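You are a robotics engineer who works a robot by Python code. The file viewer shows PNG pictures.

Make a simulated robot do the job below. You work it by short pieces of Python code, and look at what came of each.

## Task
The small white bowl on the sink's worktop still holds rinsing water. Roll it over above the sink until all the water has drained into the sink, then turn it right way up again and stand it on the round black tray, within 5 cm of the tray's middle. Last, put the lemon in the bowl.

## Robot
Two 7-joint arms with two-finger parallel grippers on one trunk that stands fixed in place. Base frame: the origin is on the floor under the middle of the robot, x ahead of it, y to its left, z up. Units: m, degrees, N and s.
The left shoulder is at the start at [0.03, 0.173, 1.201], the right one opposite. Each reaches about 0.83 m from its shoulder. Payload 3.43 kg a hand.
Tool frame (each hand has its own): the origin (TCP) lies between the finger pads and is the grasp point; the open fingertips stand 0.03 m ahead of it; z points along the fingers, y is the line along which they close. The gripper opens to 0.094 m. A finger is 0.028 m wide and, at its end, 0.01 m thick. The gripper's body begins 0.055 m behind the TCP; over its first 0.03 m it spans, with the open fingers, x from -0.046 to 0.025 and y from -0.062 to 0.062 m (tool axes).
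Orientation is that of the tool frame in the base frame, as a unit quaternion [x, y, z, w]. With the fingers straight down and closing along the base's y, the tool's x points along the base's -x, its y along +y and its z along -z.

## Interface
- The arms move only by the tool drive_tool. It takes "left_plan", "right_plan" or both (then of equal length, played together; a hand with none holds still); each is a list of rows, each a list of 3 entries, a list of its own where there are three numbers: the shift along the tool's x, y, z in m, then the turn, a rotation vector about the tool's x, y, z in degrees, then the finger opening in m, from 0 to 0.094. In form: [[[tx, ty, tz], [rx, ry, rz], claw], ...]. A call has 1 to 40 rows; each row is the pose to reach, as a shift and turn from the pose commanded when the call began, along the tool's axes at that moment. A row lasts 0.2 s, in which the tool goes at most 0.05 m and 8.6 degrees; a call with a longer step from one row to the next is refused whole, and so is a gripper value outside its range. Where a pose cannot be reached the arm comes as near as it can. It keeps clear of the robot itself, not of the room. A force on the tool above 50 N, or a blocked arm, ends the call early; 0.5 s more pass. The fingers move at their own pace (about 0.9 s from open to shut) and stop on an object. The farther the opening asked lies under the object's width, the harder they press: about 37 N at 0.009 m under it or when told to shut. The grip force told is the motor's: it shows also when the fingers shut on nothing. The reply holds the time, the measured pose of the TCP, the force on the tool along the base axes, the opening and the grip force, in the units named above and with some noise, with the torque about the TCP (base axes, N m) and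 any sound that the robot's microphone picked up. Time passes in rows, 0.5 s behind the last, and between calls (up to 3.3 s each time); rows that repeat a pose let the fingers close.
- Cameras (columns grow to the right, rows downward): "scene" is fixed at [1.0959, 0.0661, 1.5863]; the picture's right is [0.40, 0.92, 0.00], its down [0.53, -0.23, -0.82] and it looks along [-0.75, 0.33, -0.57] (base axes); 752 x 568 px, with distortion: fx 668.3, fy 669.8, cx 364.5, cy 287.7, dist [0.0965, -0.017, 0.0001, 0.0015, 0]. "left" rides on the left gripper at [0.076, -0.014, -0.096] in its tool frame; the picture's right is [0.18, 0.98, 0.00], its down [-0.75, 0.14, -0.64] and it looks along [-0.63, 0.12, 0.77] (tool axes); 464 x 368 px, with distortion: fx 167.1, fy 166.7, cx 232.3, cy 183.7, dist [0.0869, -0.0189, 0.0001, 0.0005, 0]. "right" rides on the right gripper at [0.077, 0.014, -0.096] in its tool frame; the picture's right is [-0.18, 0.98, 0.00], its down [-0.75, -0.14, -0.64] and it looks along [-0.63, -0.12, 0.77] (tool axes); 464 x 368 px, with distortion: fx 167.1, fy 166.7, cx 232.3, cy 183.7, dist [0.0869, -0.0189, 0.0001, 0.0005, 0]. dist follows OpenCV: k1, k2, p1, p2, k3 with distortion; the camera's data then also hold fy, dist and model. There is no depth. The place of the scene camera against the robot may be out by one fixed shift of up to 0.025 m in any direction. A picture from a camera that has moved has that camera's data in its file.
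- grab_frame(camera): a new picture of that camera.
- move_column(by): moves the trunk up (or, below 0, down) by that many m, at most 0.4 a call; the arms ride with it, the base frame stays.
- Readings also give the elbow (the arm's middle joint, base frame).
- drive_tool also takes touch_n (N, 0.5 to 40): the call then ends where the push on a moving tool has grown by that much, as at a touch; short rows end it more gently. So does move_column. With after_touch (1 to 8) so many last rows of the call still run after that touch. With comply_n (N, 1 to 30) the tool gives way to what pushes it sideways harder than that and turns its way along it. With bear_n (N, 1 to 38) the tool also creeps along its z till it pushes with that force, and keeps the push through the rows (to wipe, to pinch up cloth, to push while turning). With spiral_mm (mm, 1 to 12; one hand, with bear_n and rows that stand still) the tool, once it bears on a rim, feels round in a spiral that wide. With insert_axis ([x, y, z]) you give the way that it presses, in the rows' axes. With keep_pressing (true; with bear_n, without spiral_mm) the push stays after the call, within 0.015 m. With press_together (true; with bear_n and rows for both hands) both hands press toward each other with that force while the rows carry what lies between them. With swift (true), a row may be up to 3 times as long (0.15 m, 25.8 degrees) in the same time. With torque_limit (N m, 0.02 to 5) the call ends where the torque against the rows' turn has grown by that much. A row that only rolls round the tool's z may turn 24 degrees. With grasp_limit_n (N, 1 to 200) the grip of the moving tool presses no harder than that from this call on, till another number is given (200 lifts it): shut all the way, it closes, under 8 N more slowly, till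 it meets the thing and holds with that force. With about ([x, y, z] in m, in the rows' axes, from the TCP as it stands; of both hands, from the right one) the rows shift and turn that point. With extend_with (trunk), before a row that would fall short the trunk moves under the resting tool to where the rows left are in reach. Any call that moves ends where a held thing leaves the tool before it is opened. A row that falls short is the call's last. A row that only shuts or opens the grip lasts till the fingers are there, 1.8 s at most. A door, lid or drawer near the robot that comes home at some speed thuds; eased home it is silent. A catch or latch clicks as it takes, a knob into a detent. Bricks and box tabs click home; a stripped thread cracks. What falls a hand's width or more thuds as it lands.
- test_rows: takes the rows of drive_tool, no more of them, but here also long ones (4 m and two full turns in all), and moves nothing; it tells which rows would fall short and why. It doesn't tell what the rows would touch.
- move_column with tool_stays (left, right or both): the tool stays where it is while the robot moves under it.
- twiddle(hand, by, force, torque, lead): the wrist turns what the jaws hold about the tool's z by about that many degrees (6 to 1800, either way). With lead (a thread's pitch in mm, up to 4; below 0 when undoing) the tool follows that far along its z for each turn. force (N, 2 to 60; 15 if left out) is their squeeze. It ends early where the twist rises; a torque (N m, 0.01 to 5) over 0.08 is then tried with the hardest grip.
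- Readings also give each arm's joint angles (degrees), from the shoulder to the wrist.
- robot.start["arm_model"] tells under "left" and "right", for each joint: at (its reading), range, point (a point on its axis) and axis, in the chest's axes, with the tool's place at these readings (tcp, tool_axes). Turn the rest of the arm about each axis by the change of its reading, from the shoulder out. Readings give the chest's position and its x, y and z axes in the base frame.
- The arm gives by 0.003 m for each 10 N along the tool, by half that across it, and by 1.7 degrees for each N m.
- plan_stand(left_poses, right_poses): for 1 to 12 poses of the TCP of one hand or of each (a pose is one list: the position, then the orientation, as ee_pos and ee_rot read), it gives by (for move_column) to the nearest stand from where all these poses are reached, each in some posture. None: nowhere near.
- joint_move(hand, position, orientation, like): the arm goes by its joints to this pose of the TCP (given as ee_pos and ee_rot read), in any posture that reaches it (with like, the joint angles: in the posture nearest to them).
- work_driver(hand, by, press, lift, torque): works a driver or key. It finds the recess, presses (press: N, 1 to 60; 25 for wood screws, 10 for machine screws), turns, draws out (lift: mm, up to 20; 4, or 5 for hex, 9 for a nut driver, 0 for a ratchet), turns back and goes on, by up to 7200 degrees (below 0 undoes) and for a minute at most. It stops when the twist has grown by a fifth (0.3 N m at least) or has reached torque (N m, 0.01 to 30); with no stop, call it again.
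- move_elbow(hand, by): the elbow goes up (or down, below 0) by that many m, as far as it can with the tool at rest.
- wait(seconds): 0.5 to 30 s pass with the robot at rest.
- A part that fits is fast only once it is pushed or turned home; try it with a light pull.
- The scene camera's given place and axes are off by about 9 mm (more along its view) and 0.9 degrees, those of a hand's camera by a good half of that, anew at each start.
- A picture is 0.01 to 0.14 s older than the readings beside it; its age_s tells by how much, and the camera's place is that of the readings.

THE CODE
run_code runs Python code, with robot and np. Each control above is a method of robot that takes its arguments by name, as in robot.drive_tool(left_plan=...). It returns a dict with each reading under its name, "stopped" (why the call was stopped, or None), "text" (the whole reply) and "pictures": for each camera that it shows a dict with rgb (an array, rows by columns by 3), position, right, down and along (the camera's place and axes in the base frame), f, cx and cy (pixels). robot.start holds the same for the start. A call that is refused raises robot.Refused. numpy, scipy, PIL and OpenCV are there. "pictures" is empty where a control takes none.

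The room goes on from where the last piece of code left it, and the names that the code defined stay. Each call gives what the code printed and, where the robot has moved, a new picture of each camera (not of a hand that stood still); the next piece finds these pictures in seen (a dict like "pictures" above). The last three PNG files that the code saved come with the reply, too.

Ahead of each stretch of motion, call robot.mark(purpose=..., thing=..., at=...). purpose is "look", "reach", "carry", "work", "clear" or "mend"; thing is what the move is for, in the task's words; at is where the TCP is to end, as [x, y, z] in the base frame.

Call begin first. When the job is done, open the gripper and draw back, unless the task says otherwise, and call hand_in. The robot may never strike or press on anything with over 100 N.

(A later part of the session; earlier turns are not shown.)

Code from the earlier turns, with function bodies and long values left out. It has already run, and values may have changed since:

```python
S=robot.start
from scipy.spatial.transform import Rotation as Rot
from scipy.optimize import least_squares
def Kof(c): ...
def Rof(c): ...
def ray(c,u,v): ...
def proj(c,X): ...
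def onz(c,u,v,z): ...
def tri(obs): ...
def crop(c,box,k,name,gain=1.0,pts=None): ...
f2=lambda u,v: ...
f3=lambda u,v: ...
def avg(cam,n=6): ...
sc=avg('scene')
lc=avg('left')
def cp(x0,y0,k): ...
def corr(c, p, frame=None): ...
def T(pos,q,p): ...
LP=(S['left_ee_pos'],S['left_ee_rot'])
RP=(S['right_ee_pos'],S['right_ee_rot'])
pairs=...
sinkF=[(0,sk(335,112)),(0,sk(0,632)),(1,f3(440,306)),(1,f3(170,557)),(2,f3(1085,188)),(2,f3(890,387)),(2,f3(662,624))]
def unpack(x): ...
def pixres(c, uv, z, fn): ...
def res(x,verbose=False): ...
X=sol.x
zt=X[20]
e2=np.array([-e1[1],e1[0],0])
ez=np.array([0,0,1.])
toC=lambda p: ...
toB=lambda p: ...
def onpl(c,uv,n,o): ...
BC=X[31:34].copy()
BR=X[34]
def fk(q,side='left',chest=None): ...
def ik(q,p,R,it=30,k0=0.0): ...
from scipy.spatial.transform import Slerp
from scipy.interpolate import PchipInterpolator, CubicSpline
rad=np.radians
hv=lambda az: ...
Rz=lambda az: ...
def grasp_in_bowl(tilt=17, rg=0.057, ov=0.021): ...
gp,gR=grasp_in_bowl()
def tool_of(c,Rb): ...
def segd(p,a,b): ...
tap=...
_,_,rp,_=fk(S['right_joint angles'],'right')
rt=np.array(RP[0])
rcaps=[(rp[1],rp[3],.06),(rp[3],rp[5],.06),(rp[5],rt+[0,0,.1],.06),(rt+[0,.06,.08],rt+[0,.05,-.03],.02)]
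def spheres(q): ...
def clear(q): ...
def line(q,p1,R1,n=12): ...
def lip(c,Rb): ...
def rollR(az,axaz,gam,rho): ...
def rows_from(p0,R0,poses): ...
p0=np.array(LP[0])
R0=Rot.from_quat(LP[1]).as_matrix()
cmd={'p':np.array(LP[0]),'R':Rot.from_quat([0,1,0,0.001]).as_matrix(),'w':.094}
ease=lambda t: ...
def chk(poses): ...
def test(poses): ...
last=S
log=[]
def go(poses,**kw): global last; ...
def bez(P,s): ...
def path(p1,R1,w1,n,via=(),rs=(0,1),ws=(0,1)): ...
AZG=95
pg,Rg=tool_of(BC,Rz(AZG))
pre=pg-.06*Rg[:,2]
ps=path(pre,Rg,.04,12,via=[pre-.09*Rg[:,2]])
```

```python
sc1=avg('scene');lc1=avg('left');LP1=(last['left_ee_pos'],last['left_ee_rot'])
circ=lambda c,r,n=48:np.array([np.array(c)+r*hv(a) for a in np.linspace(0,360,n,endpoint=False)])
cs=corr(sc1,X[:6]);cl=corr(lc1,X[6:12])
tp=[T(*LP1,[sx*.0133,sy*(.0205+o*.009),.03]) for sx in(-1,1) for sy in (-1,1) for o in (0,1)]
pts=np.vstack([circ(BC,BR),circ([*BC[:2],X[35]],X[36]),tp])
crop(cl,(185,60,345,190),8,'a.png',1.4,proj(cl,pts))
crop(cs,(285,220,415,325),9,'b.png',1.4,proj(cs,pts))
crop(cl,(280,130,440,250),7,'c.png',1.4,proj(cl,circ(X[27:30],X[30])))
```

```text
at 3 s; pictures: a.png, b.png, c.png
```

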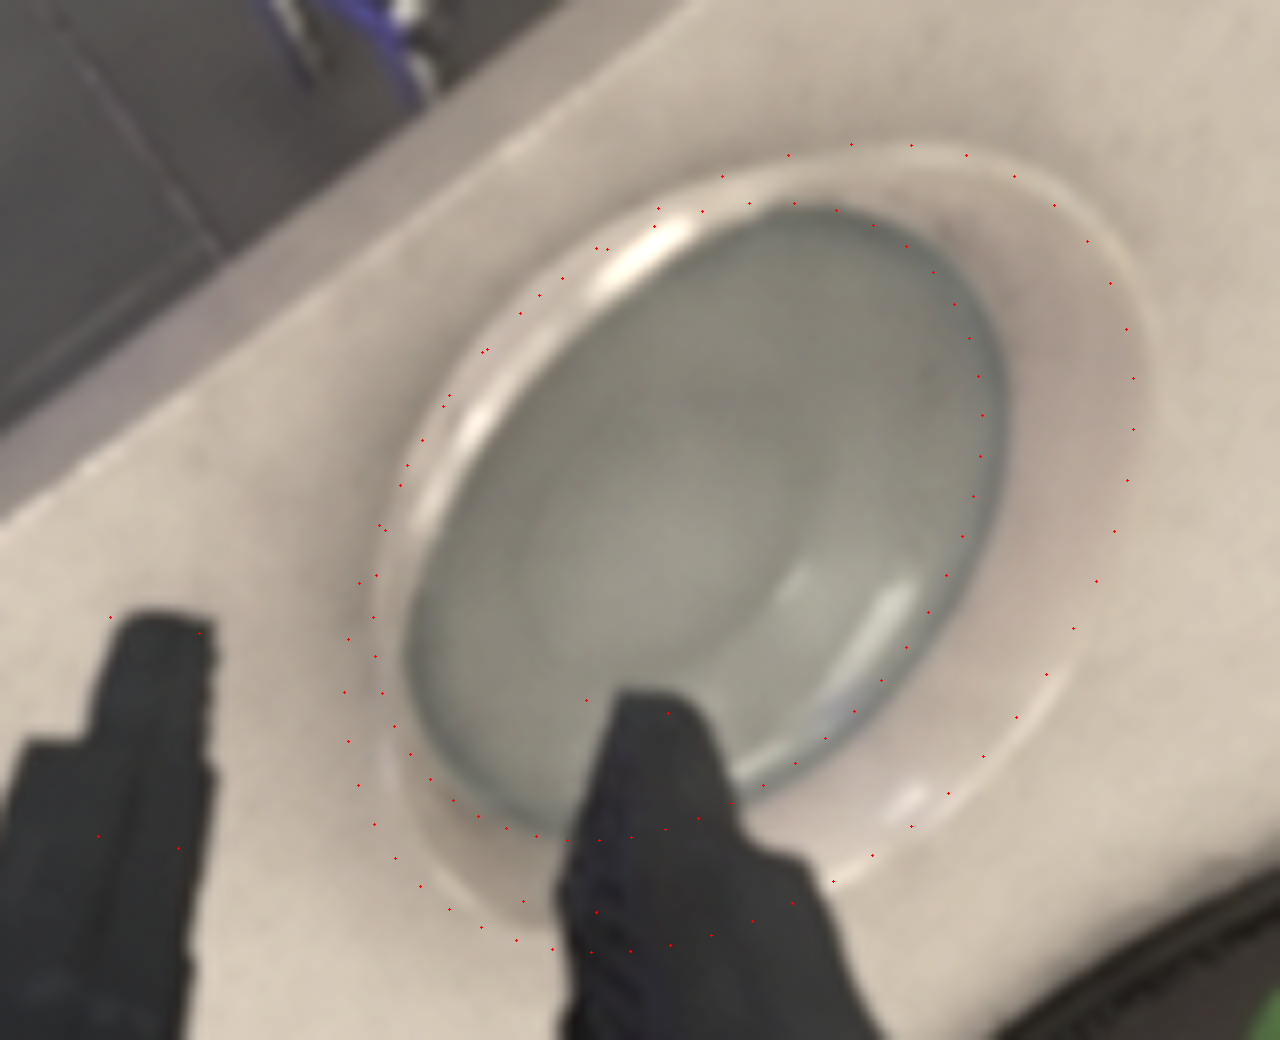

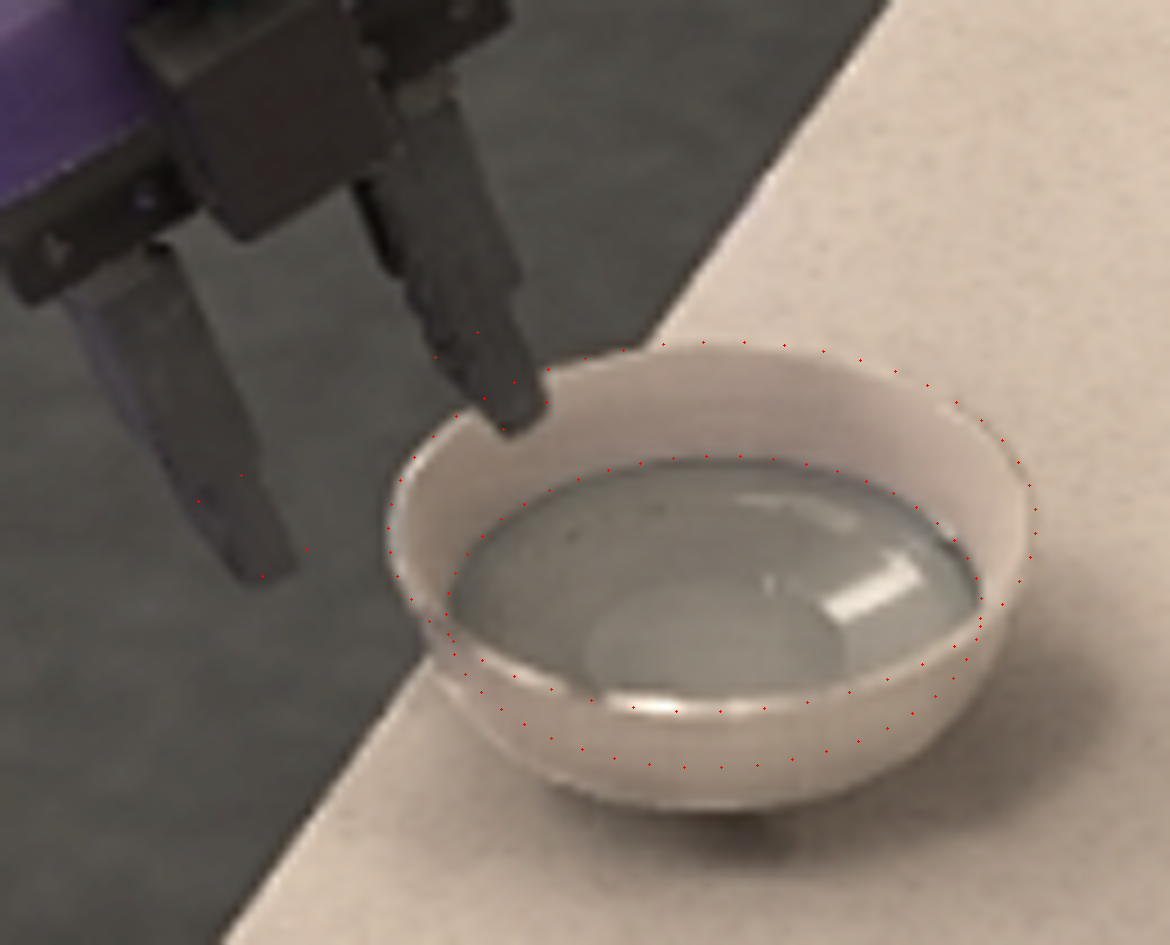

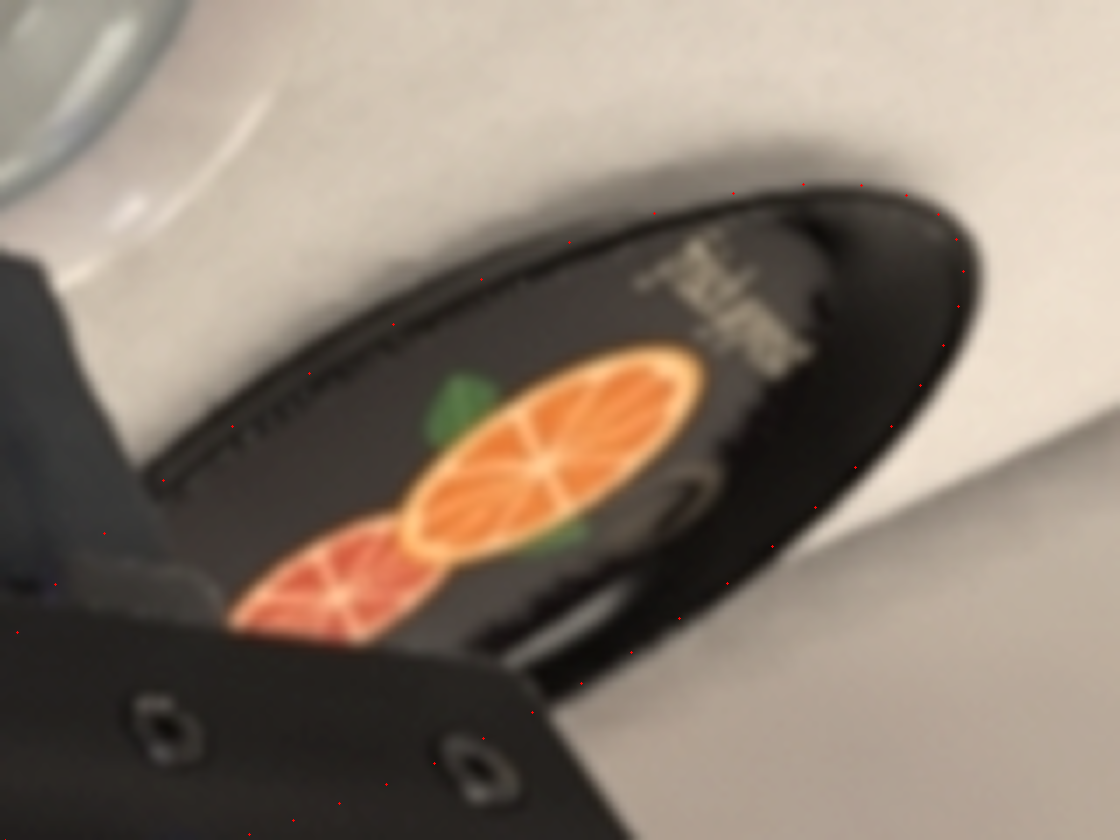

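```python
for c,H in [(lc,LP),(lc1,LP1)]:
    R=Rot.from_quat(H[1]).as_matrix();print(R.T@(c['position']-np.array(H[0])),(R.T@Rof(c)).T.ravel())
a1=cp(185,60,8);b1=cp(285,220,9);c1=cp(280,130,7)
tips1=[(3,1,-1,0,a1(216,618)),(3,1,-1,1,a1(125,607)),(3,1,1,0,a1(618,688)),(3,1,1,1,a1(697,695)),(3,-1,1,0,a1(555,890)),
       (0,-1,-1,1,b1(248,589)),(0,-1,-1,0,b1(297,570)),(0,-1,1,0,b1(507,440)),(0,-1,1,1,b1(551,415))]
bowl1=[a1(*p) for p in [(940,139),(1040,172),(1120,245),(1155,340),(1075,680),(1000,765),(850,885),(520,925),(440,890),(385,800),(367,640),(395,470),(470,335),(580,235),(700,175)]]
water1=[a1(*p) for p in [(820,201),(920,228),(985,300),(1012,410),(995,520),(940,640),(850,735),(760,795),(550,830),(470,788),(420,725)]]
tray1=[c1(*p) for p in [(140,466),(300,352),(620,224),(830,184),(940,205),(983,280),(950,370),(800,535),(600,685)]]
pairs1=[(pairs[0][0],c1(543,466)),(pairs[1][0],c1(340,597))]
front1=[a1(0,522),a1(350,262),a1(693,0)]
sinkF=[s for i,s in enumerate(sinkF) if i!=1] if len(sinkF)==7 else sinkF
def res2(x,verbose=False):
    r0=res(x[:38],verbose);cams=unpack(x);c3=corr(corr(lc1,x[6:12]),x[38:44]);cams.append(c3);r={}
    w,th,zt,ang,of=x[18:23];tr=x[27:31];bw=x[31:35];wz,wr=x[35:37];e2=np.array([-np.sin(ang),np.cos(ang),0])
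    r['p']=list(x[38:41]/.0005)+list(x[41:44]/.002)
    r['tips1']=np.concatenate([(proj(cams[ci],T(*LP1,[sx*w,sy*(.0205+o*th),x[37]]))[0]-uv)/.8 for ci,sx,sy,o,uv in tips1])
    r['bowl1']=[pixres(c3,uv,bw[2],lambda X:np.hypot(*(X[:2]-bw[:2]))-bw[3])/.7 for uv in bowl1]
    r['water1']=[pixres(c3,uv,wz,lambda X:np.hypot(*(X[:2]-bw[:2]))-wr)/.5 for uv in water1]
    r['tray1']=[pixres(c3,uv,tr[2],lambda X:np.hypot(*(X[:2]-tr[:2]))-tr[3])/.7 for uv in tray1]
    r['pairs1']=np.concatenate([(proj(c3,onz(cams[0],*p,zt+.004))[0]-q)/.5 for p,q in pairs1])
    r['front1']=[pixres(c3,uv,zt,lambda X:X@e2-of)/.7 for uv in front1]
    if verbose:
        for k in r: print(k,np.round(r[k],1))
    return np.concatenate([r0]+list(r.values()))
sol=least_squares(res2,np.r_[X[:38],np.zeros(6)],x_scale=.01,loss='soft_l1');X2=sol.x;res2(X2,True)
print(X2[:18].reshape(3,6));print(X2[18:27]);print('tray',X2[27:31]);print('bowl',X2[31:38])
```

```text
[ 0.0772 -0.0144 -0.0981] [ 0.1816  0.9834  0.0002 -0.755   0.1394 -0.6408 -0.6302  0.1162  0.7676]
[ 0.0778 -0.0121 -0.096 ] [ 0.1846  0.9828 -0.0003 -0.753   0.1412 -0.6427 -0.6317  0.119   0.7661]
prior [-0.3  0.8 -0.6 -0.6  0.3  1.8 -0.4  1.1 -0.5  0.6 -0.4  0.6  0.8  0.1  1.7 -0.5  2.   0.1 -0.6]
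tips [ 1.4 -0.5  0.3 -0.2  0.9 -0.9 -1.4 -0.8 -0.2  0.2  0.   0.2  0.4  1.2  0.3  0.2 -2.5  0.6 -2.6  0.5  2.4  0.2 -0.2 -0.3  1.9 -0.5 -0.5 -0.7  1.2  0.4 -1.9
 -1.   1.4 -0.1 -4.   1.3  1.4 -0.4 -1.4 -0.3  1.  -0.9 -1.4  0.6]
pairs [ 0.3  0.2  0.7  0.1 -2.3  3.5 -0.8  2.3  0.5 -0.5  0.1  1.5 -0.4 -1.8]
tray [-1.4  0.5  3.   1.9  0.9  2.5  0.8 -1.   0.9  1.1  0.2  0.  -0.6  0.4 -0.1 -0.8  0.2 -0.4 -1.4 -0.2  0.3 -0.5 -1.1 -3.  -1.7]
bowl [-0.5  0.3  0.2  0.7  1.4  1.5 -0.6 -1.5 -0.4  0.7  0.1 -0.8  0.2  0.2  0.3  0.2 -1.4 -1.6]
water [-0.2 -0.3 -0.4 -0.5 -0.2 -0.8  0.4 -0.2 -0.1  0.1  0.1  0.3  0.6  0.4  0.6  0.4]
front [ 0.2 -0.2  0.1 -0.4 -0.1 -0.8 -0.1  0.8 -0.7 -0.1 -0.5 -0.3 -1.2 -1.5]
back [ 0.2 -0.4  0.7  0.3  0.2]
end [ 0.5  0.1 -0.6]
sL [-0.9  1.4  0.5 -0.7  0.  -1.   0.8 -0.9]
sF [-0.2 -0.8  1.7  0.3 -0.1  0.2]
p [-2.7  1.8  0.2  0.  -2.  -1.4]
tips1 [ 0.8  0.6  0.6 -0.2 -1.6  0.1 -0.6  1.2 -2.   0.2  1.5 -0.7  1.  -2.  -0.8 -0.7 -0.7 -1.1]
bowl1 [-1.7 -1.9 -1.  -0.5  2.2  1.2  1.2 -1.1  0.9 -0.3 -0.4  3.8  5.5  4.2  1.3]
water1 [-0.7  0.4  0.3  0.5  0.5  1.2 -0.1 -0.7 -0.8 -1.2 -0.5]
tray1 [ 6.8  6.2  0.8 -0.3 -0.7  0.2  0.2 -0.2  0.7]
pairs1 [ 0.2 -0.6 -0.2 -0.5]
front1 [0.7 0.4 0.5]
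[[-0.0041  0.0101 -0.0088 -0.0071  0.004   0.0217]
 [-0.0016  0.0045 -0.002   0.004  -0.0025  0.0042]
 [ 0.0032  0.0003  0.007  -0.0038  0.0138  0.0008]]
[ 0.0133  0.0094  0.9082 -0.7868  0.4291  1.0496 -0.7017  0.0799  0.5204]
tray [0.4624 0.7305 0.9313 0.1811]
bowl [0.2675 0.4231 0.9531 0.0603 0.9352 0.0498 0.0294]
at 3 s; pictures: none, as the robot has not moved
```

```python
R_=Rot.from_quat(LP[1]).as_matrix();MP=R_.T@(lc['position']-np.array(LP[0]));MR=R_.T@Rof(lc)
def tied(c,H):
    R=Rot.from_quat(H[1]).as_matrix();d=dict(c);d['position']=np.array(H[0])+R@MP;d['right'],d['down'],d['along']=(R@MR).T;return d
lc1raw=lc1;lc1=tied(lc1raw,LP1)
bowl1=bowl1[:11];tray1=tray1[2:]
sol=least_squares(res2,X2,x_scale=.01,loss='soft_l1');X2=sol.x;res2(X2,True)
print(X2[:18].reshape(3,6));print(X2[18:27]);print('tray',X2[27:31]);print('bowl',X2[31:38])
```

```text
prior [-0.3  0.8 -0.6 -0.6  0.3  1.8 -0.3  1.1 -0.4  0.5 -0.4  0.5  0.8  0.1  1.8 -0.6  2.   0.1 -0.6]
tips [ 1.4 -0.6  0.3 -0.2  0.8 -0.9 -1.5 -0.8 -0.3  0.2 -0.2  0.2  0.5  1.2  0.1  0.3 -2.6  0.7 -2.9  0.6  1.7  0.2 -0.7 -0.2  1.3 -0.4 -0.7 -0.5  0.9  0.6 -2.1
 -0.7  1.4 -0.1 -3.8  1.2  1.4 -0.4 -1.3 -0.3  0.9 -0.8 -1.3  0.6]
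pairs [ 0.5  0.2  0.8  0.1 -2.1  3.3 -0.7  2.3  0.5 -0.5  0.1  1.5 -0.2 -2.1]
tray [-1.4  0.3  2.8  1.7  0.6  2.2  0.6 -0.9  1.3  1.3  0.5  0.4 -0.8  0.3 -0.1 -0.7  0.3 -0.3 -1.4 -0.4  0.  -0.8 -1.4 -3.3 -2. ]
bowl [-0.1  0.2 -0.2  0.2  0.8  0.9 -1.1 -1.5 -0.1  1.   0.5 -0.4  0.5  0.4  0.4  0.2 -1.5 -1.7]
water [-0.2 -0.  -0.1 -0.2  0.1 -0.8  0.1 -0.4 -0.3 -0.1 -0.1  0.   0.4  0.2  0.4  0.1]
front [ 0.3 -0.1  0.2 -0.3 -0.  -0.7 -0.   0.9 -0.1 -0.1 -0.2 -0.2 -1.2 -1.4]
back [ 0.3 -0.4  0.7  0.2  0.1]
end [ 0.4  0.2 -0.6]
sL [-1.   1.3  0.6 -0.6 -0.1 -1.   0.8 -0.9]
sF [-0.2 -0.6  1.7  0.2 -0.2  0.1]
p [-0.1  0.5  0.8  0.  -0.4 -1.2]
tips1 [ 2.   0.6  2.  -0.1 -0.9 -0.1 -0.2  0.9 -1.2 -0.1  1.6 -0.7  1.  -1.9 -0.8 -0.6 -0.8 -0.9]
bowl1 [ 0.1 -0.7 -0.6 -0.8  1.3  0.3  0.3 -1.1  1.4  0.9  1.5]
water1 [-0.3  0.7  0.5  0.5  0.4  1.  -0.4 -0.9 -0.9 -1.  -0.1]
tray1 [ 1.1 -0.  -0.4  0.4  0.3 -0.4  0.4]
pairs1 [ 0.3 -0.9  0.2 -0.6]
front1 [0.1 0.1 0.3]
[[-0.0035  0.0102 -0.0087 -0.0069  0.0033  0.0219]
 [-0.0012  0.0043 -0.0016  0.0038 -0.003   0.0036]
 [ 0.0032  0.0003  0.007  -0.004   0.0141  0.0005]]
[ 0.0133  0.0093  0.9083 -0.7862  0.4288  1.0493 -0.7009  0.0804  0.5203]
tray [0.4626 0.7299 0.9321 0.1809]
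bowl [0.2677 0.4231 0.9544 0.0599 0.935  0.05   0.0294]
at 3 s; pictures: none, as the robot has not moved
```

```python
X=X2;CS=corr(sc,X[:6]);zt=X[20];BC=np.array([.2677,.4231,.954]);TC=X[27:30].copy()
gp,gR=grasp_in_bowl(17,.0568,.021)
pg,Rg=tool_of(BC,Rz(AZG));print(pg)
ps=path(pg,Rg,.03,6)+[(pg,Rg,.02),(pg,Rg,0),(pg,Rg,0),(pg,Rg,0)]
robot.mark(purpose='reach',thing='small white bowl',at=[float(v) for v in pg])
r=go(ps)
def views(box_s,box_l=(170,60,380,240),pts=None,ks=8,kl=6,n=4):
    global cs,cl
    H=(last['left_ee_pos'],last['left_ee_rot'])
    cs=corr(avg('scene',n),X[:6]);cl=corr(tied(avg('left',n),H),X[6:12])
    crop(cl,box_l,kl,'a.png',1.4,None if pts is None else proj(cl,pts))
    crop(cs,box_s,ks,'b.png',1.4,None if pts is None else proj(cs,pts))
views((285,220,415,325),pts=circ(BC,BR))
```

```text
[0.2729 0.3639 0.9626]
clock: 5.6
left_ee_pos: [0.272, 0.3634, 0.9628]
left_ee_rot: [-0.045, 0.987, 0.154, -0.006]
left_ft_force: [-1.1, 0.2, 3.4]
left_mean force: [-0.33, 0.33, 2.78]
left_torque: [0.38, 0.02, 0.04]
left_grip_width: 0.0049
left_grip_force: 36.8
left_joint angles: [20.3, 24.4, -9.1, 139.3, -92.7, 29.8, 65.7]
left_elbow: [0.1813, 0.3294, 1.4421]
right_ee_pos: [0.4265, 0.0493, 1.2123]
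right_ee_rot: [0.0, 1.0, -0.001, -0.001]
right_ft_force: [1.1, -0.3, 0.1]
right_mean force: [-0.05, 0.1, -0.12]
right_torque: [-0.01, -0.02, 0.0]
right_grip_width: 0.0941
right_grip_force: 0.0
right_joint angles: [-40.9, 34.9, -7.8, 85.4, -12.7, 71.8, 39.3]
right_elbow: [0.1916, -0.1271, 1.4771]
left joints allow a turn about the tool's z of: [230.0, -100.0]
trunk travel left (down, up): [-0.318, 0.092]
chest position: [0.0004, 0.0004, 1.2024]
chest axes: [[1.0, 0.0, 0.0002], [0.0, 1.0, 0.0002], [-0.0002, -0.0002, 1.0]]
stopped None err [-0.0009 -0.0005  0.0002] [ 0.7387 -0.05    0.2036]
at 6 s; pictures: scene, left, a.png, b.png
```

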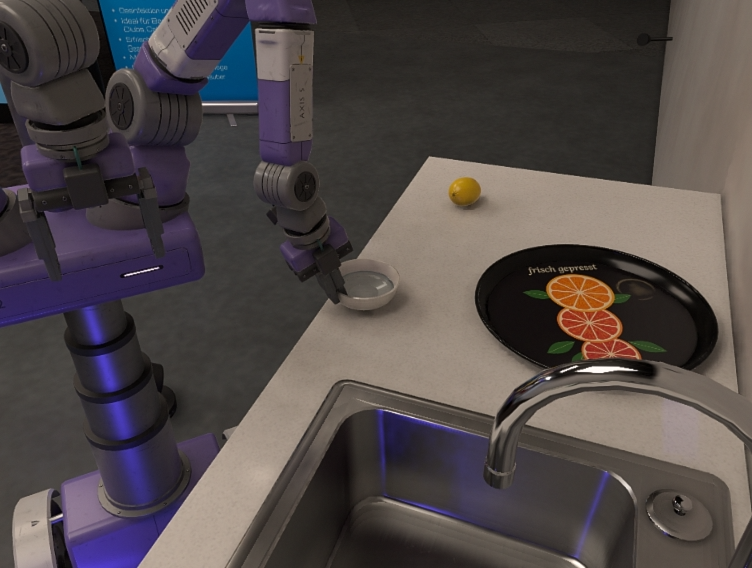

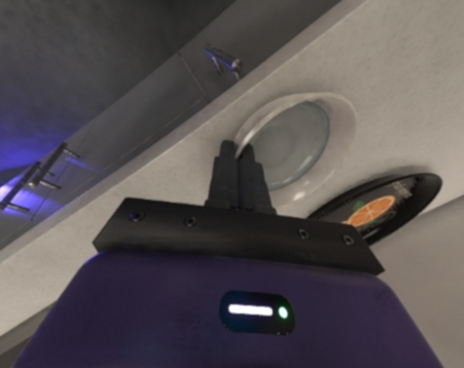

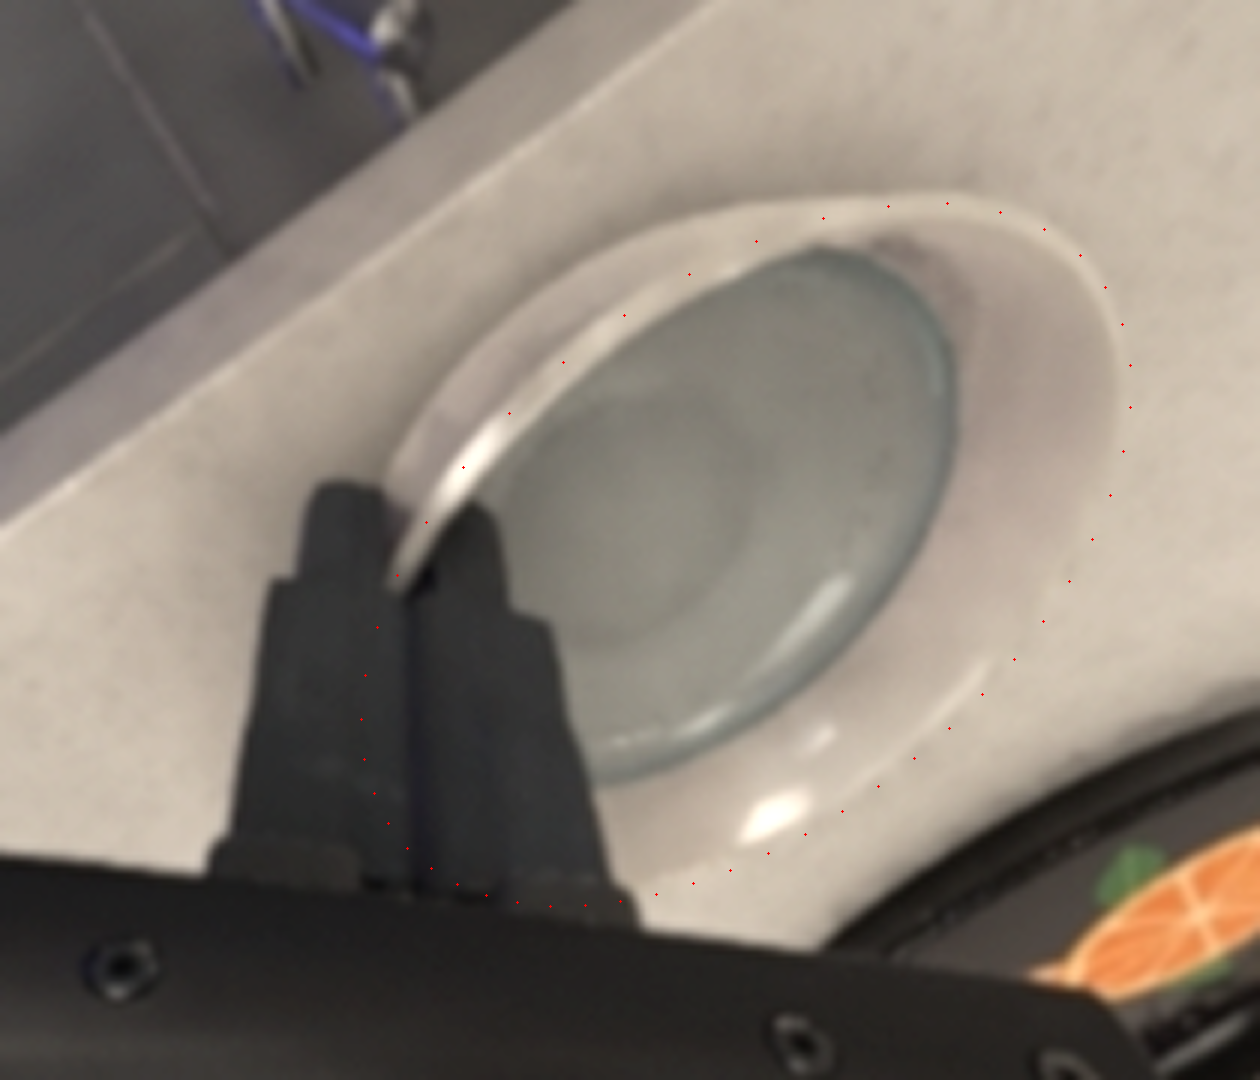

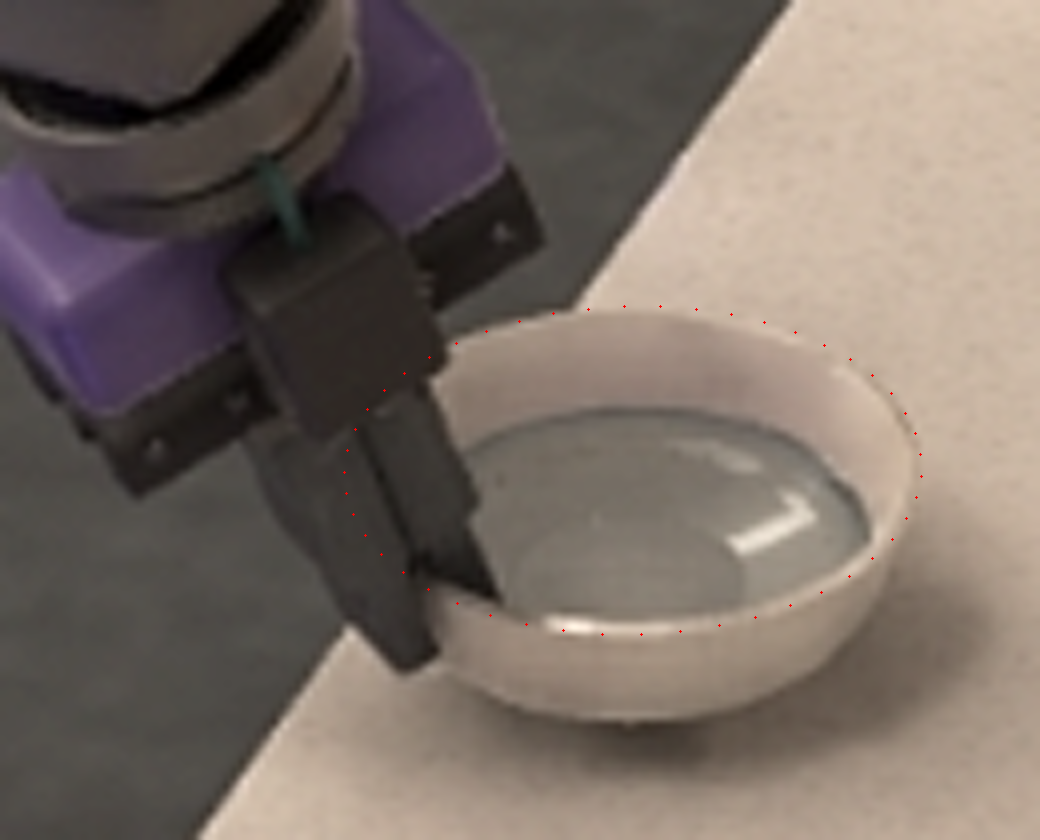

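```python
gp,gR=grasp_in_bowl(20,.0568,.021)
p1,R1=tool_of(BC+[0,0,.022],Rz(AZG))
robot.mark(purpose='carry',thing='small white bowl',at=[float(v) for v in p1])
r=go(path(p1,R1,0,5))
views((285,205,415,325),pts=circ(BC+[0,0,.022],BR))
```

```text
clock: 7.4
left_ee_pos: [0.2727, 0.3645, 0.9841]
left_ee_rot: [-0.043, 0.984, 0.171, -0.007]
left_ft_force: [-0.2, 0.3, -3.4]
left_torque: [-0.16, -0.02, 0.0]
left_grip_width: 0.0048
left_grip_force: 36.5
left_joint angles: [18.4, 20.9, -8.6, 140.5, -88.6, 32.9, 62.5]
left_elbow: [0.1674, 0.3188, 1.4588]
right_ee_pos: [0.4269, 0.0497, 1.2122]
right_ee_rot: [0.0, 1.0, -0.001, -0.001]
right_ft_force: [1.1, -0.1, -0.3]
right_torque: [0.03, -0.02, 0.04]
right_grip_width: 0.0941
right_grip_force: 0.0
right_joint angles: [-40.9, 34.9, -7.8, 85.4, -12.7, 71.9, 39.3]
right_elbow: [0.1916, -0.1271, 1.4771]
left joints allow a turn about the tool's z of: [230.0, -110.0]
trunk travel left (down, up): [-0.318, 0.092]
chest position: [0.0008, 0.0007, 1.2023]
chest axes: [[1.0, 0.0, -0.0002], [0.0, 1.0, -0.0001], [0.0002, 0.0001, 1.0]]
stopped None err [-0.0002  0.0011 -0.0004] [-0.2797 -0.078  -0.005 ]
at 7 s; pictures: scene, left, a.png, b.png
```

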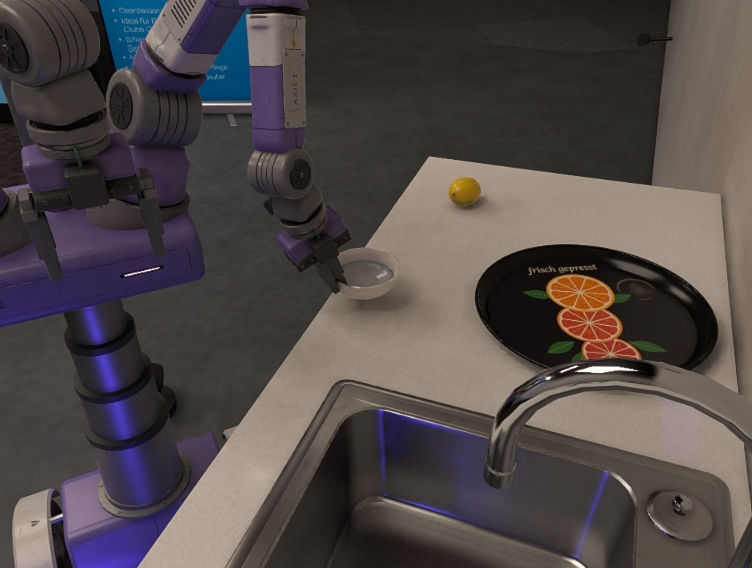

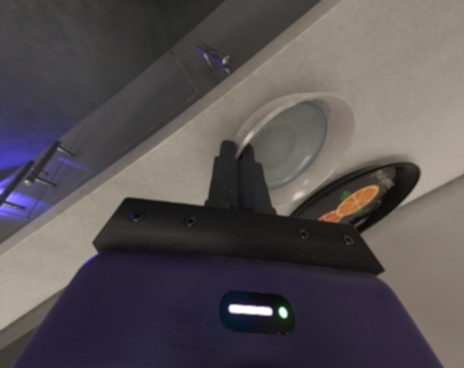

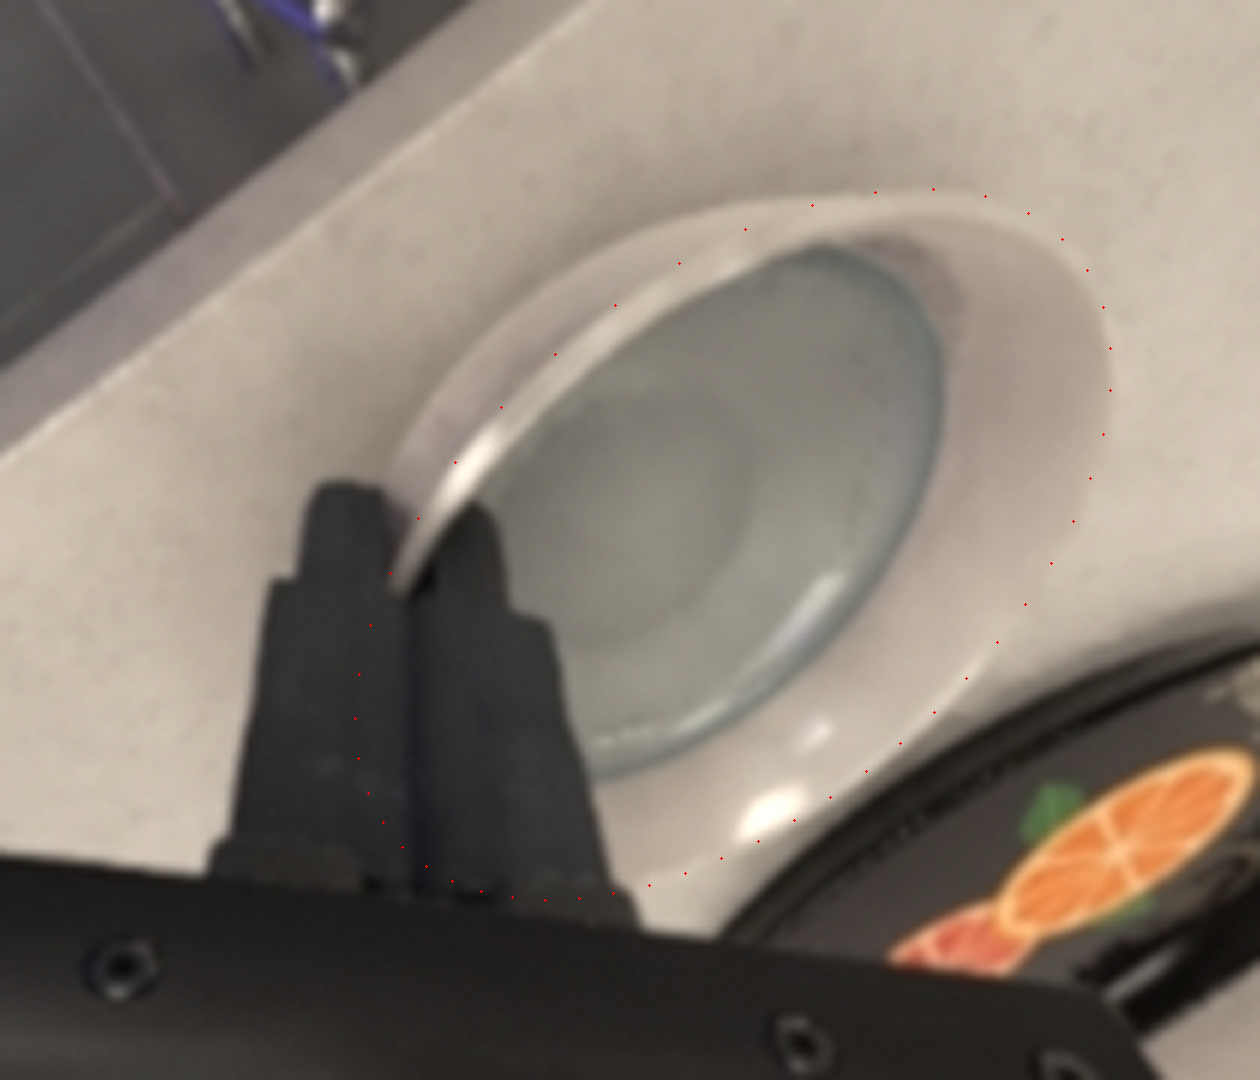

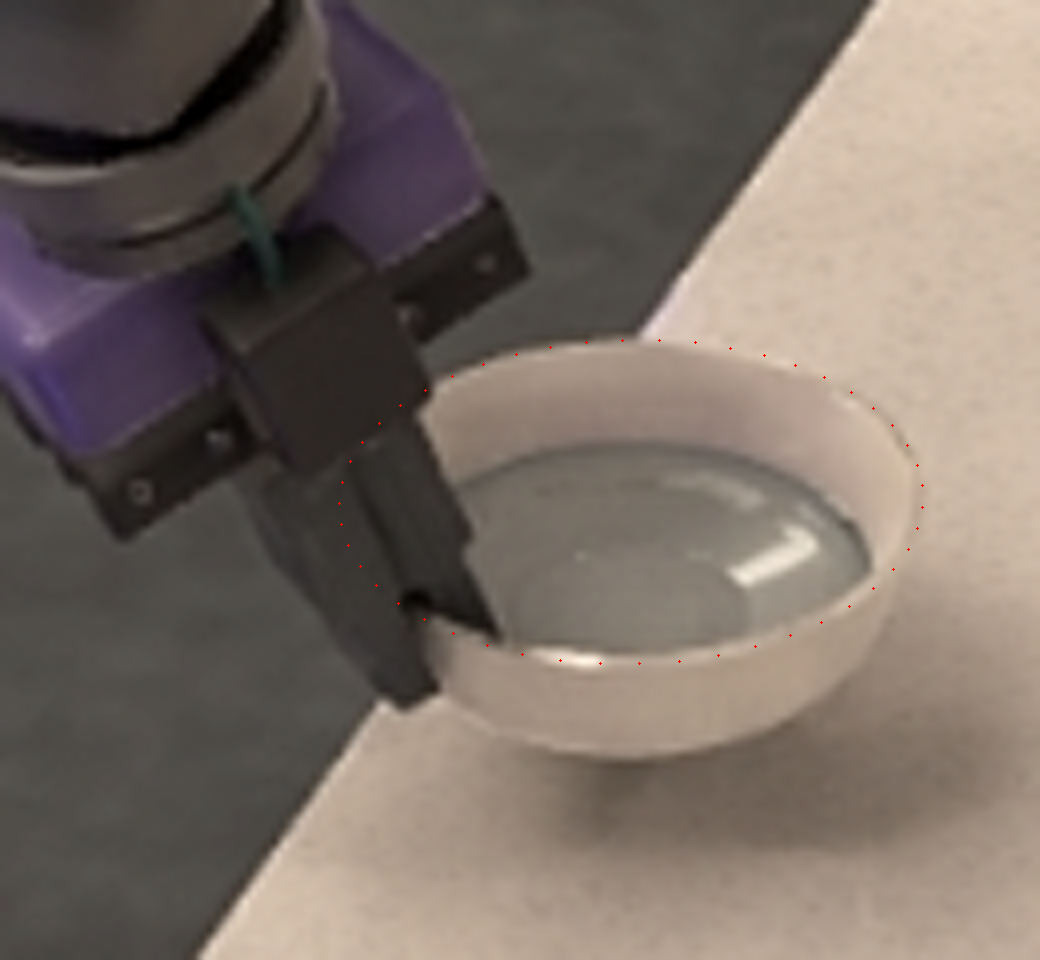

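```python
gp,gR=grasp_in_bowl(18.6,.0568,.021)
AZS,AXZ,GAM=60,12,15
kr=[0,25,60,90,130,165]
fu=PchipInterpolator(kr,[.235,.262,.262,.258,.25,.245]);fv=PchipInterpolator(kr,[.675,.675,.675,.678,.68,.68]);fz=PchipInterpolator(kr,[1.0,1.0,1.005,1.03,1.095,1.13])
def rollpose(rho):
    c=toB([fu(rho),fv(rho),fz(rho)]);Rb=rollR(AZS,AXZ,GAM,rho);return c,Rb
q=np.array(last['left_joint angles'])
for rho in list(range(0,166,15)):
    c,Rb=rollpose(rho);q,e=line(q,*tool_of(c,Rb),n=12 if rho==0 else 4)
    print(rho,round(np.degrees(np.arccos(Rb[2,2]))),q.round(),round(e,4),clear(q),toC(lip(c,Rb)).round(3),'bowl-tap %.3f'%(min(segd(c,tap[i],tap[i+1]) for i in range(6))-.075))
p1,R1=tool_of(*rollpose(0))
carry=path(p1,R1,0,17,via=[cmd['p']+(p1-cmd['p'])*.3+[0,0,.03],cmd['p']+(p1-cmd['p'])*.68+[0,0,.015]])
test(carry+[(*tool_of(*rollpose(r_)),0) for r_ in np.linspace(8,165,21)])
```

```text
0 0 [ 10.  56.  13.  69. -58.  57.  -1.] 0.0  top 0.066 tip tap 0.131 body right 0.062 fore [0.235 0.675 1.   ] bowl-tap 0.108
15 14 [ 16.  57.  20.  64. -48.  55.  -6.] 0.0  top 0.077 tip tap 0.118 body right 0.091 fore [0.206 0.705 0.985] bowl-tap 0.096
30 29 [ 24.  57.  28.  63. -39.  52. -11.] 0.0  top 0.088 tip tap 0.117 body right 0.130 fore [0.216 0.701 0.971] bowl-tap 0.093
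45 43 [ 33.  57.  37.  64. -30.  50. -16.] 0.0  top 0.100 tip tap 0.120 body right 0.171 body [0.223 0.695 0.961] bowl-tap 0.092
60 58 [ 42.  60.  46.  64. -21.  49. -21.] 0.0  top 0.112 tip tap 0.123 body right 0.185 body [0.233 0.688 0.954] bowl-tap 0.090
75 72 [ 49.  64.  55.  63. -13.  49. -26.] 0.0  top 0.129 tip tap 0.132 body right 0.201 body [0.243 0.683 0.957] bowl-tap 0.086
90 86 [ 56.  69.  63.  64.  -5.  49. -29.] 0.0  top 0.128 body tap 0.129 tip right 0.211 cam [0.254 0.679 0.97 ] bowl-tap 0.079
105 100 [ 61.  75.  70.  65.   2.  49. -31.] 0.0  top 0.126 body tap 0.129 tip right 0.212 cam [0.265 0.676 0.994] bowl-tap 0.073
120 114 [ 66.  80.  77.  68.   9.  47. -32.] 0.0  top 0.129 body tap 0.132 tip right 0.208 cam [0.276 0.676 1.025] bowl-tap 0.070
135 126 [ 69.  88.  84.  72.  15.  44. -35.] 0.0  top 0.110 wrist tap 0.136 tip right 0.201 cam [0.285 0.679 1.053] bowl-tap 0.071
150 138 [ 71.  97.  91.  76.  21.  40. -38.] 0.0  top 0.081 wrist tap 0.142 tip right 0.192 cam [0.291 0.688 1.077] bowl-tap 0.072
165 147 [ 71. 108.  98.  80.  26.  37. -43.] 0.0  top 0.038 elb tap 0.148 tip right 0.179 cam [0.288 0.705 1.097] bowl-tap 0.074
38 [0.032 8.   ] every row is in reach
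at 7 s; pictures: scene
```

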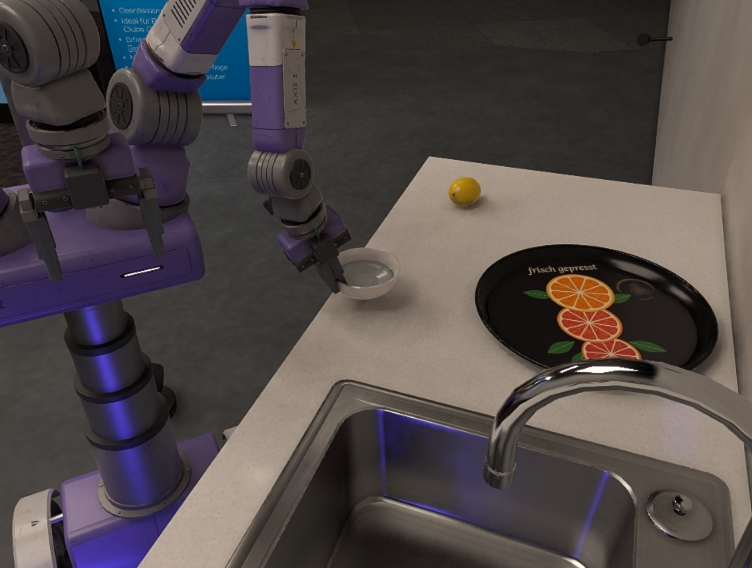

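```python
q=np.array(last['left_joint angles']);m=1
for p,R,w in carry:
    q,e=ik(q,p,R);m=min(m,float(clear(q).split()[-2]))
print('gap to right arm',m);assert m>.04
robot.mark(purpose='carry',thing='small white bowl, to above the sink',at=[float(v) for v in p1])
r=go(carry)
c,Rb=rollpose(0)
views((300,300,540,500),pts=circ(c,BR),ks=5)
```

```text
gap to right arm 0.056
clock: 11.2
left_ee_pos: [0.6125, 0.2584, 1.0082]
left_ee_rot: [0.255, 0.953, 0.157, 0.041]
left_ft_force: [-0.1, 0.4, -2.2]
left_torque: [-0.13, 0.1, 0.02]
left_grip_width: 0.0048
left_grip_force: 36.8
left_joint angles: [9.3, 56.1, 12.1, 69.6, -57.5, 57.1, -1.1]
left_elbow: [0.3136, 0.262, 1.3301]
right_ee_pos: [0.4269, 0.0499, 1.2122]
right_ee_rot: [0.0, 1.0, -0.001, -0.001]
right_ft_force: [-0.6, 0.4, 0.1]
right_torque: [0.0, -0.03, 0.0]
right_grip_width: 0.0941
right_grip_force: 0.0
right_joint angles: [-40.9, 34.9, -7.7, 85.4, -12.7, 71.8, 39.3]
right_elbow: [0.1916, -0.1271, 1.4771]
left joints allow a turn about the tool's z of: [170.0, -210.0]
trunk travel left (down, up): [-0.318, 0.092]
chest position: [0.0008, 0.0009, 1.2024]
chest axes: [[1.0, 0.0, -0.0002], [0.0, 1.0, -0.0002], [0.0002, 0.0002, 1.0]]
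stopped None err [-0.0007 -0.002  -0.0003] [0.1249 0.0553 0.058 ]
at 12 s; pictures: scene, left, a.png, b.png
```

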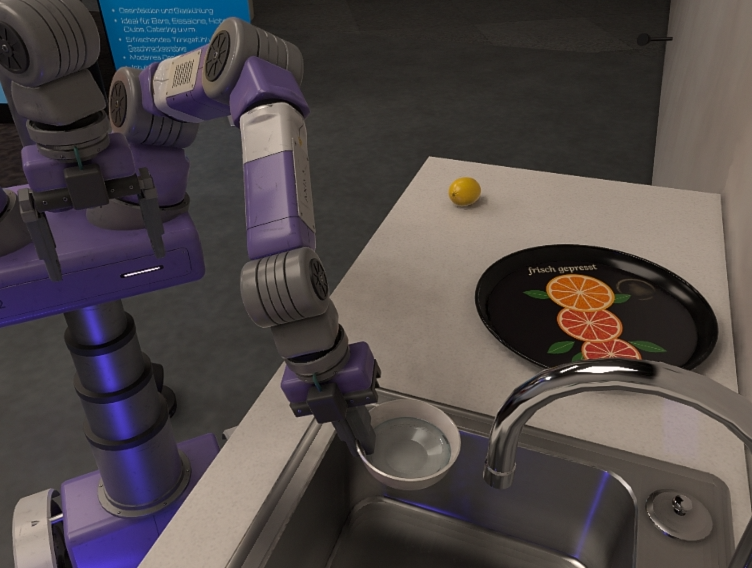

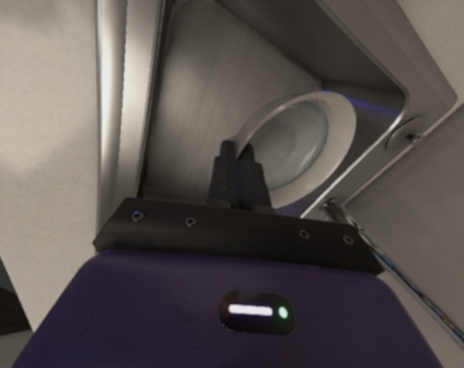

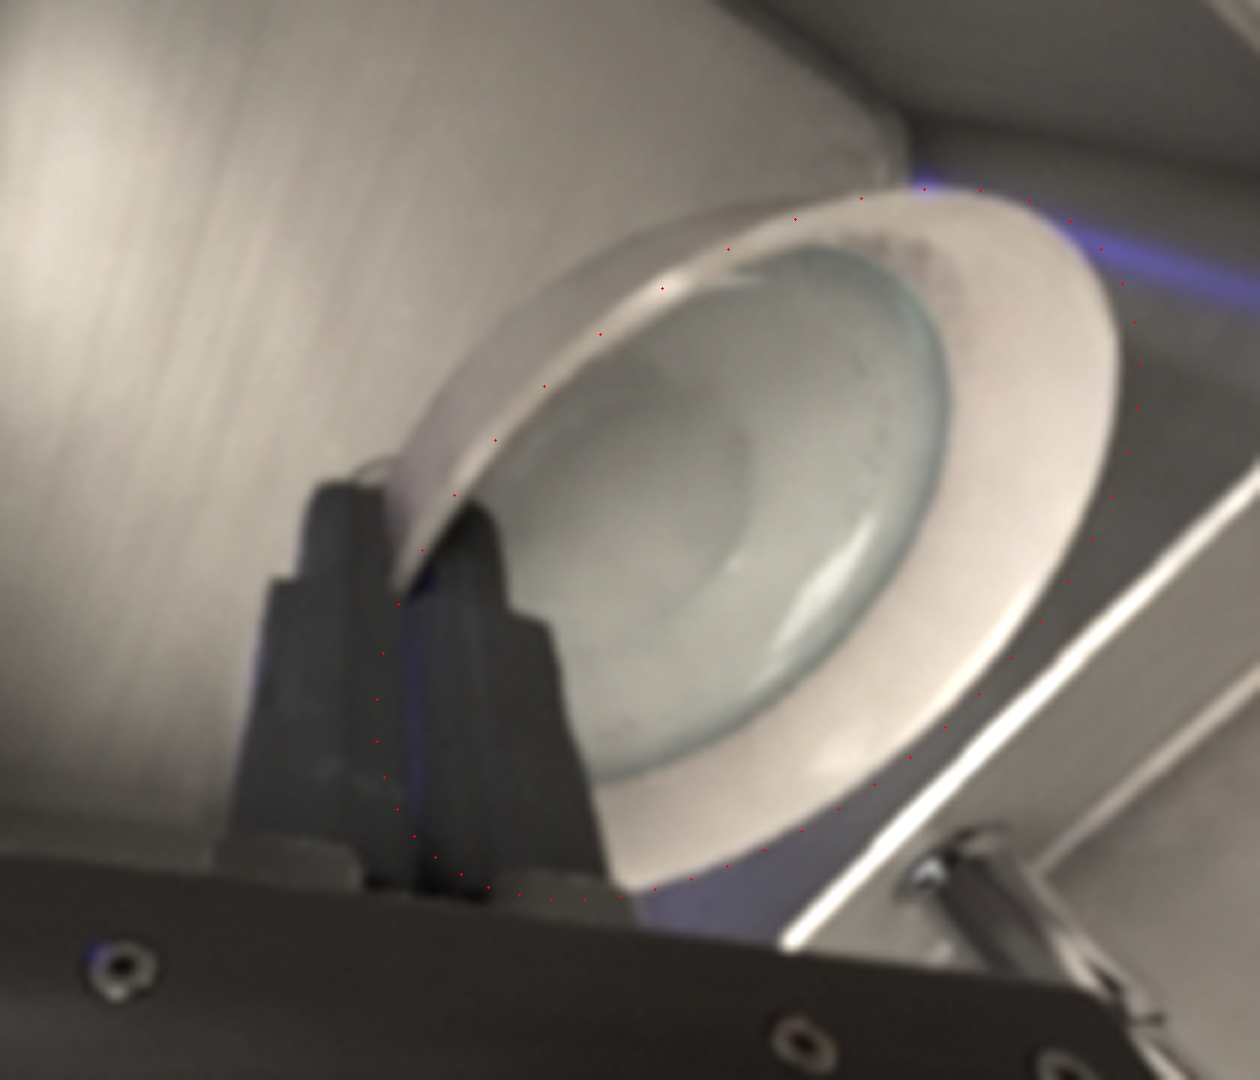

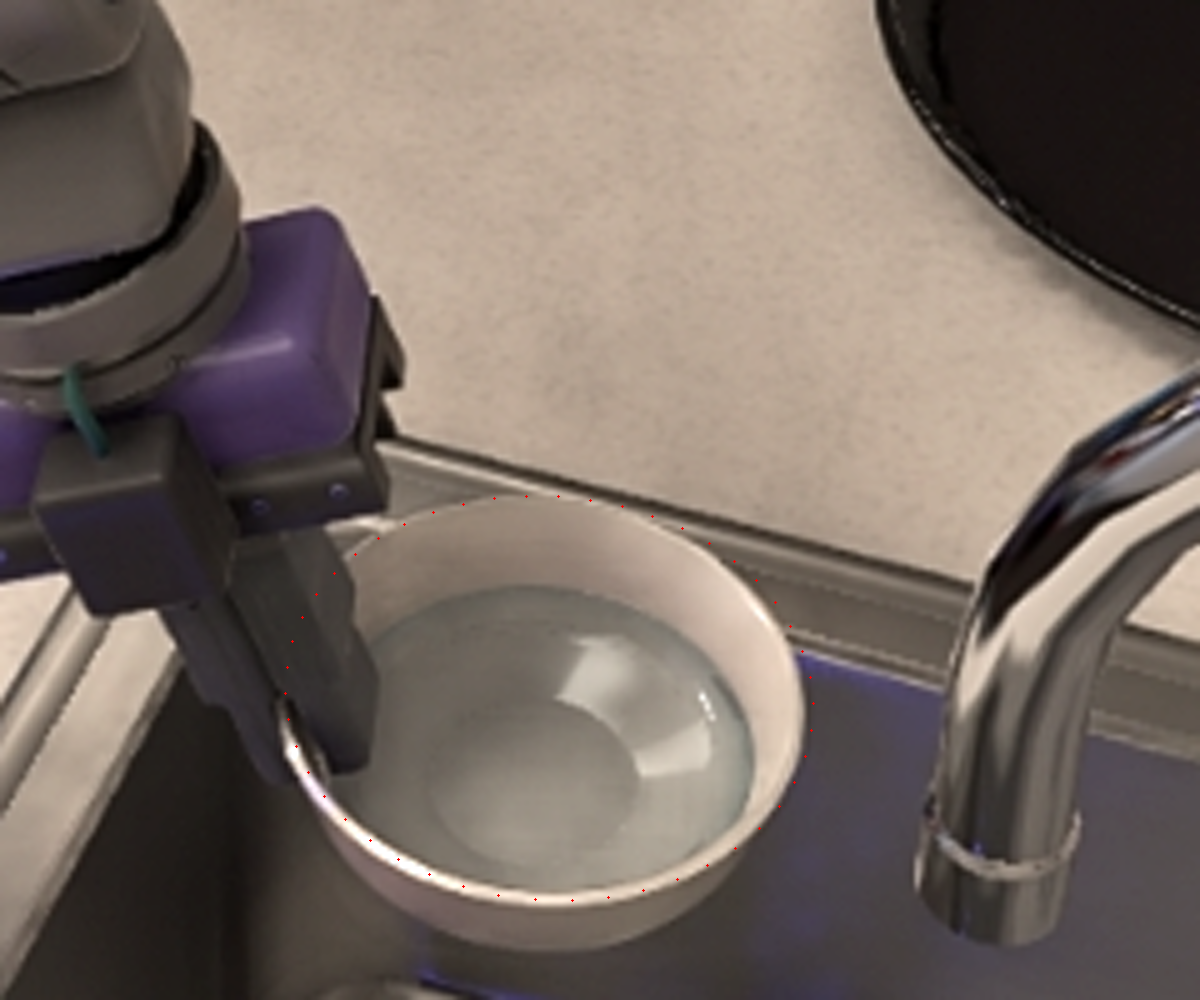

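```python
print('tap foot',toC(onz(cl,328,203,zt)))
fr=PchipInterpolator([0,1,6,20,24,29,31,32],[0,1.5,20,78,103,139,148.5,150])
rhos=list(fr(np.arange(1,33)))+[150]*7
roll=[(*tool_of(*rollpose(r_)),0) for r_ in rhos]
print(chk(roll));assert chk(roll)[1]<8.5
robot.mark(purpose='work',thing='small white bowl, rolled over above the sink to drain',at=[float(v) for v in roll[-1][0]])
r=go(roll)
c,Rb=rollpose(150)
views((260,230,560,568),pts=circ([0,0,0],BR)@Rb.T+c,ks=3)
```

```text
tap foot [0.3504 0.9786 0.9083]
(np.float64(0.014037552688070987), np.float64(7.719608094801062))
clock: 20.0
left_ee_pos: [0.6134, 0.3351, 1.1507]
left_ee_rot: [0.241, -0.445, 0.771, -0.388]
left_ft_force: [0.0, 0.6, -1.9]
left_mean force: [-0.01, -0.27, -1.65]
left_torque: [0.04, 0.13, -0.01]
left_grip_width: 0.0046
left_grip_force: 36.5
left_joint angles: [71.1, 96.9, 90.1, 76.2, 22.0, 40.2, -39.1]
left_elbow: [0.1685, 0.4352, 1.0644]
right_ee_pos: [0.4268, 0.0496, 1.2122]
right_ee_rot: [0.0, 1.0, -0.001, -0.001]
right_ft_force: [0.3, -0.1, -0.8]
right_mean force: [0.1, -0.21, 0.06]
right_torque: [0.01, 0.05, -0.02]
right_grip_width: 0.0941
right_grip_force: 0.1
right_joint angles: [-40.9, 34.9, -7.7, 85.3, -12.7, 72.0, 39.3]
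right_elbow: [0.1955, -0.1306, 1.4774]
left joints allow a turn about the tool's z of: [170.0, -230.0]
trunk travel left (down, up): [-0.318, 0.092]
chest position: [-0.0008, 0.0008, 1.202]
chest axes: [[1.0, 0.0, -0.0001], [0.0, 1.0, -0.0001], [0.0001, 0.0001, 1.0]]
stopped None err [-0.0014 -0.0017 -0.0003] [-0.1324  0.0865 -0.2098]
at 20 s; pictures: scene, left, a.png, b.png
```

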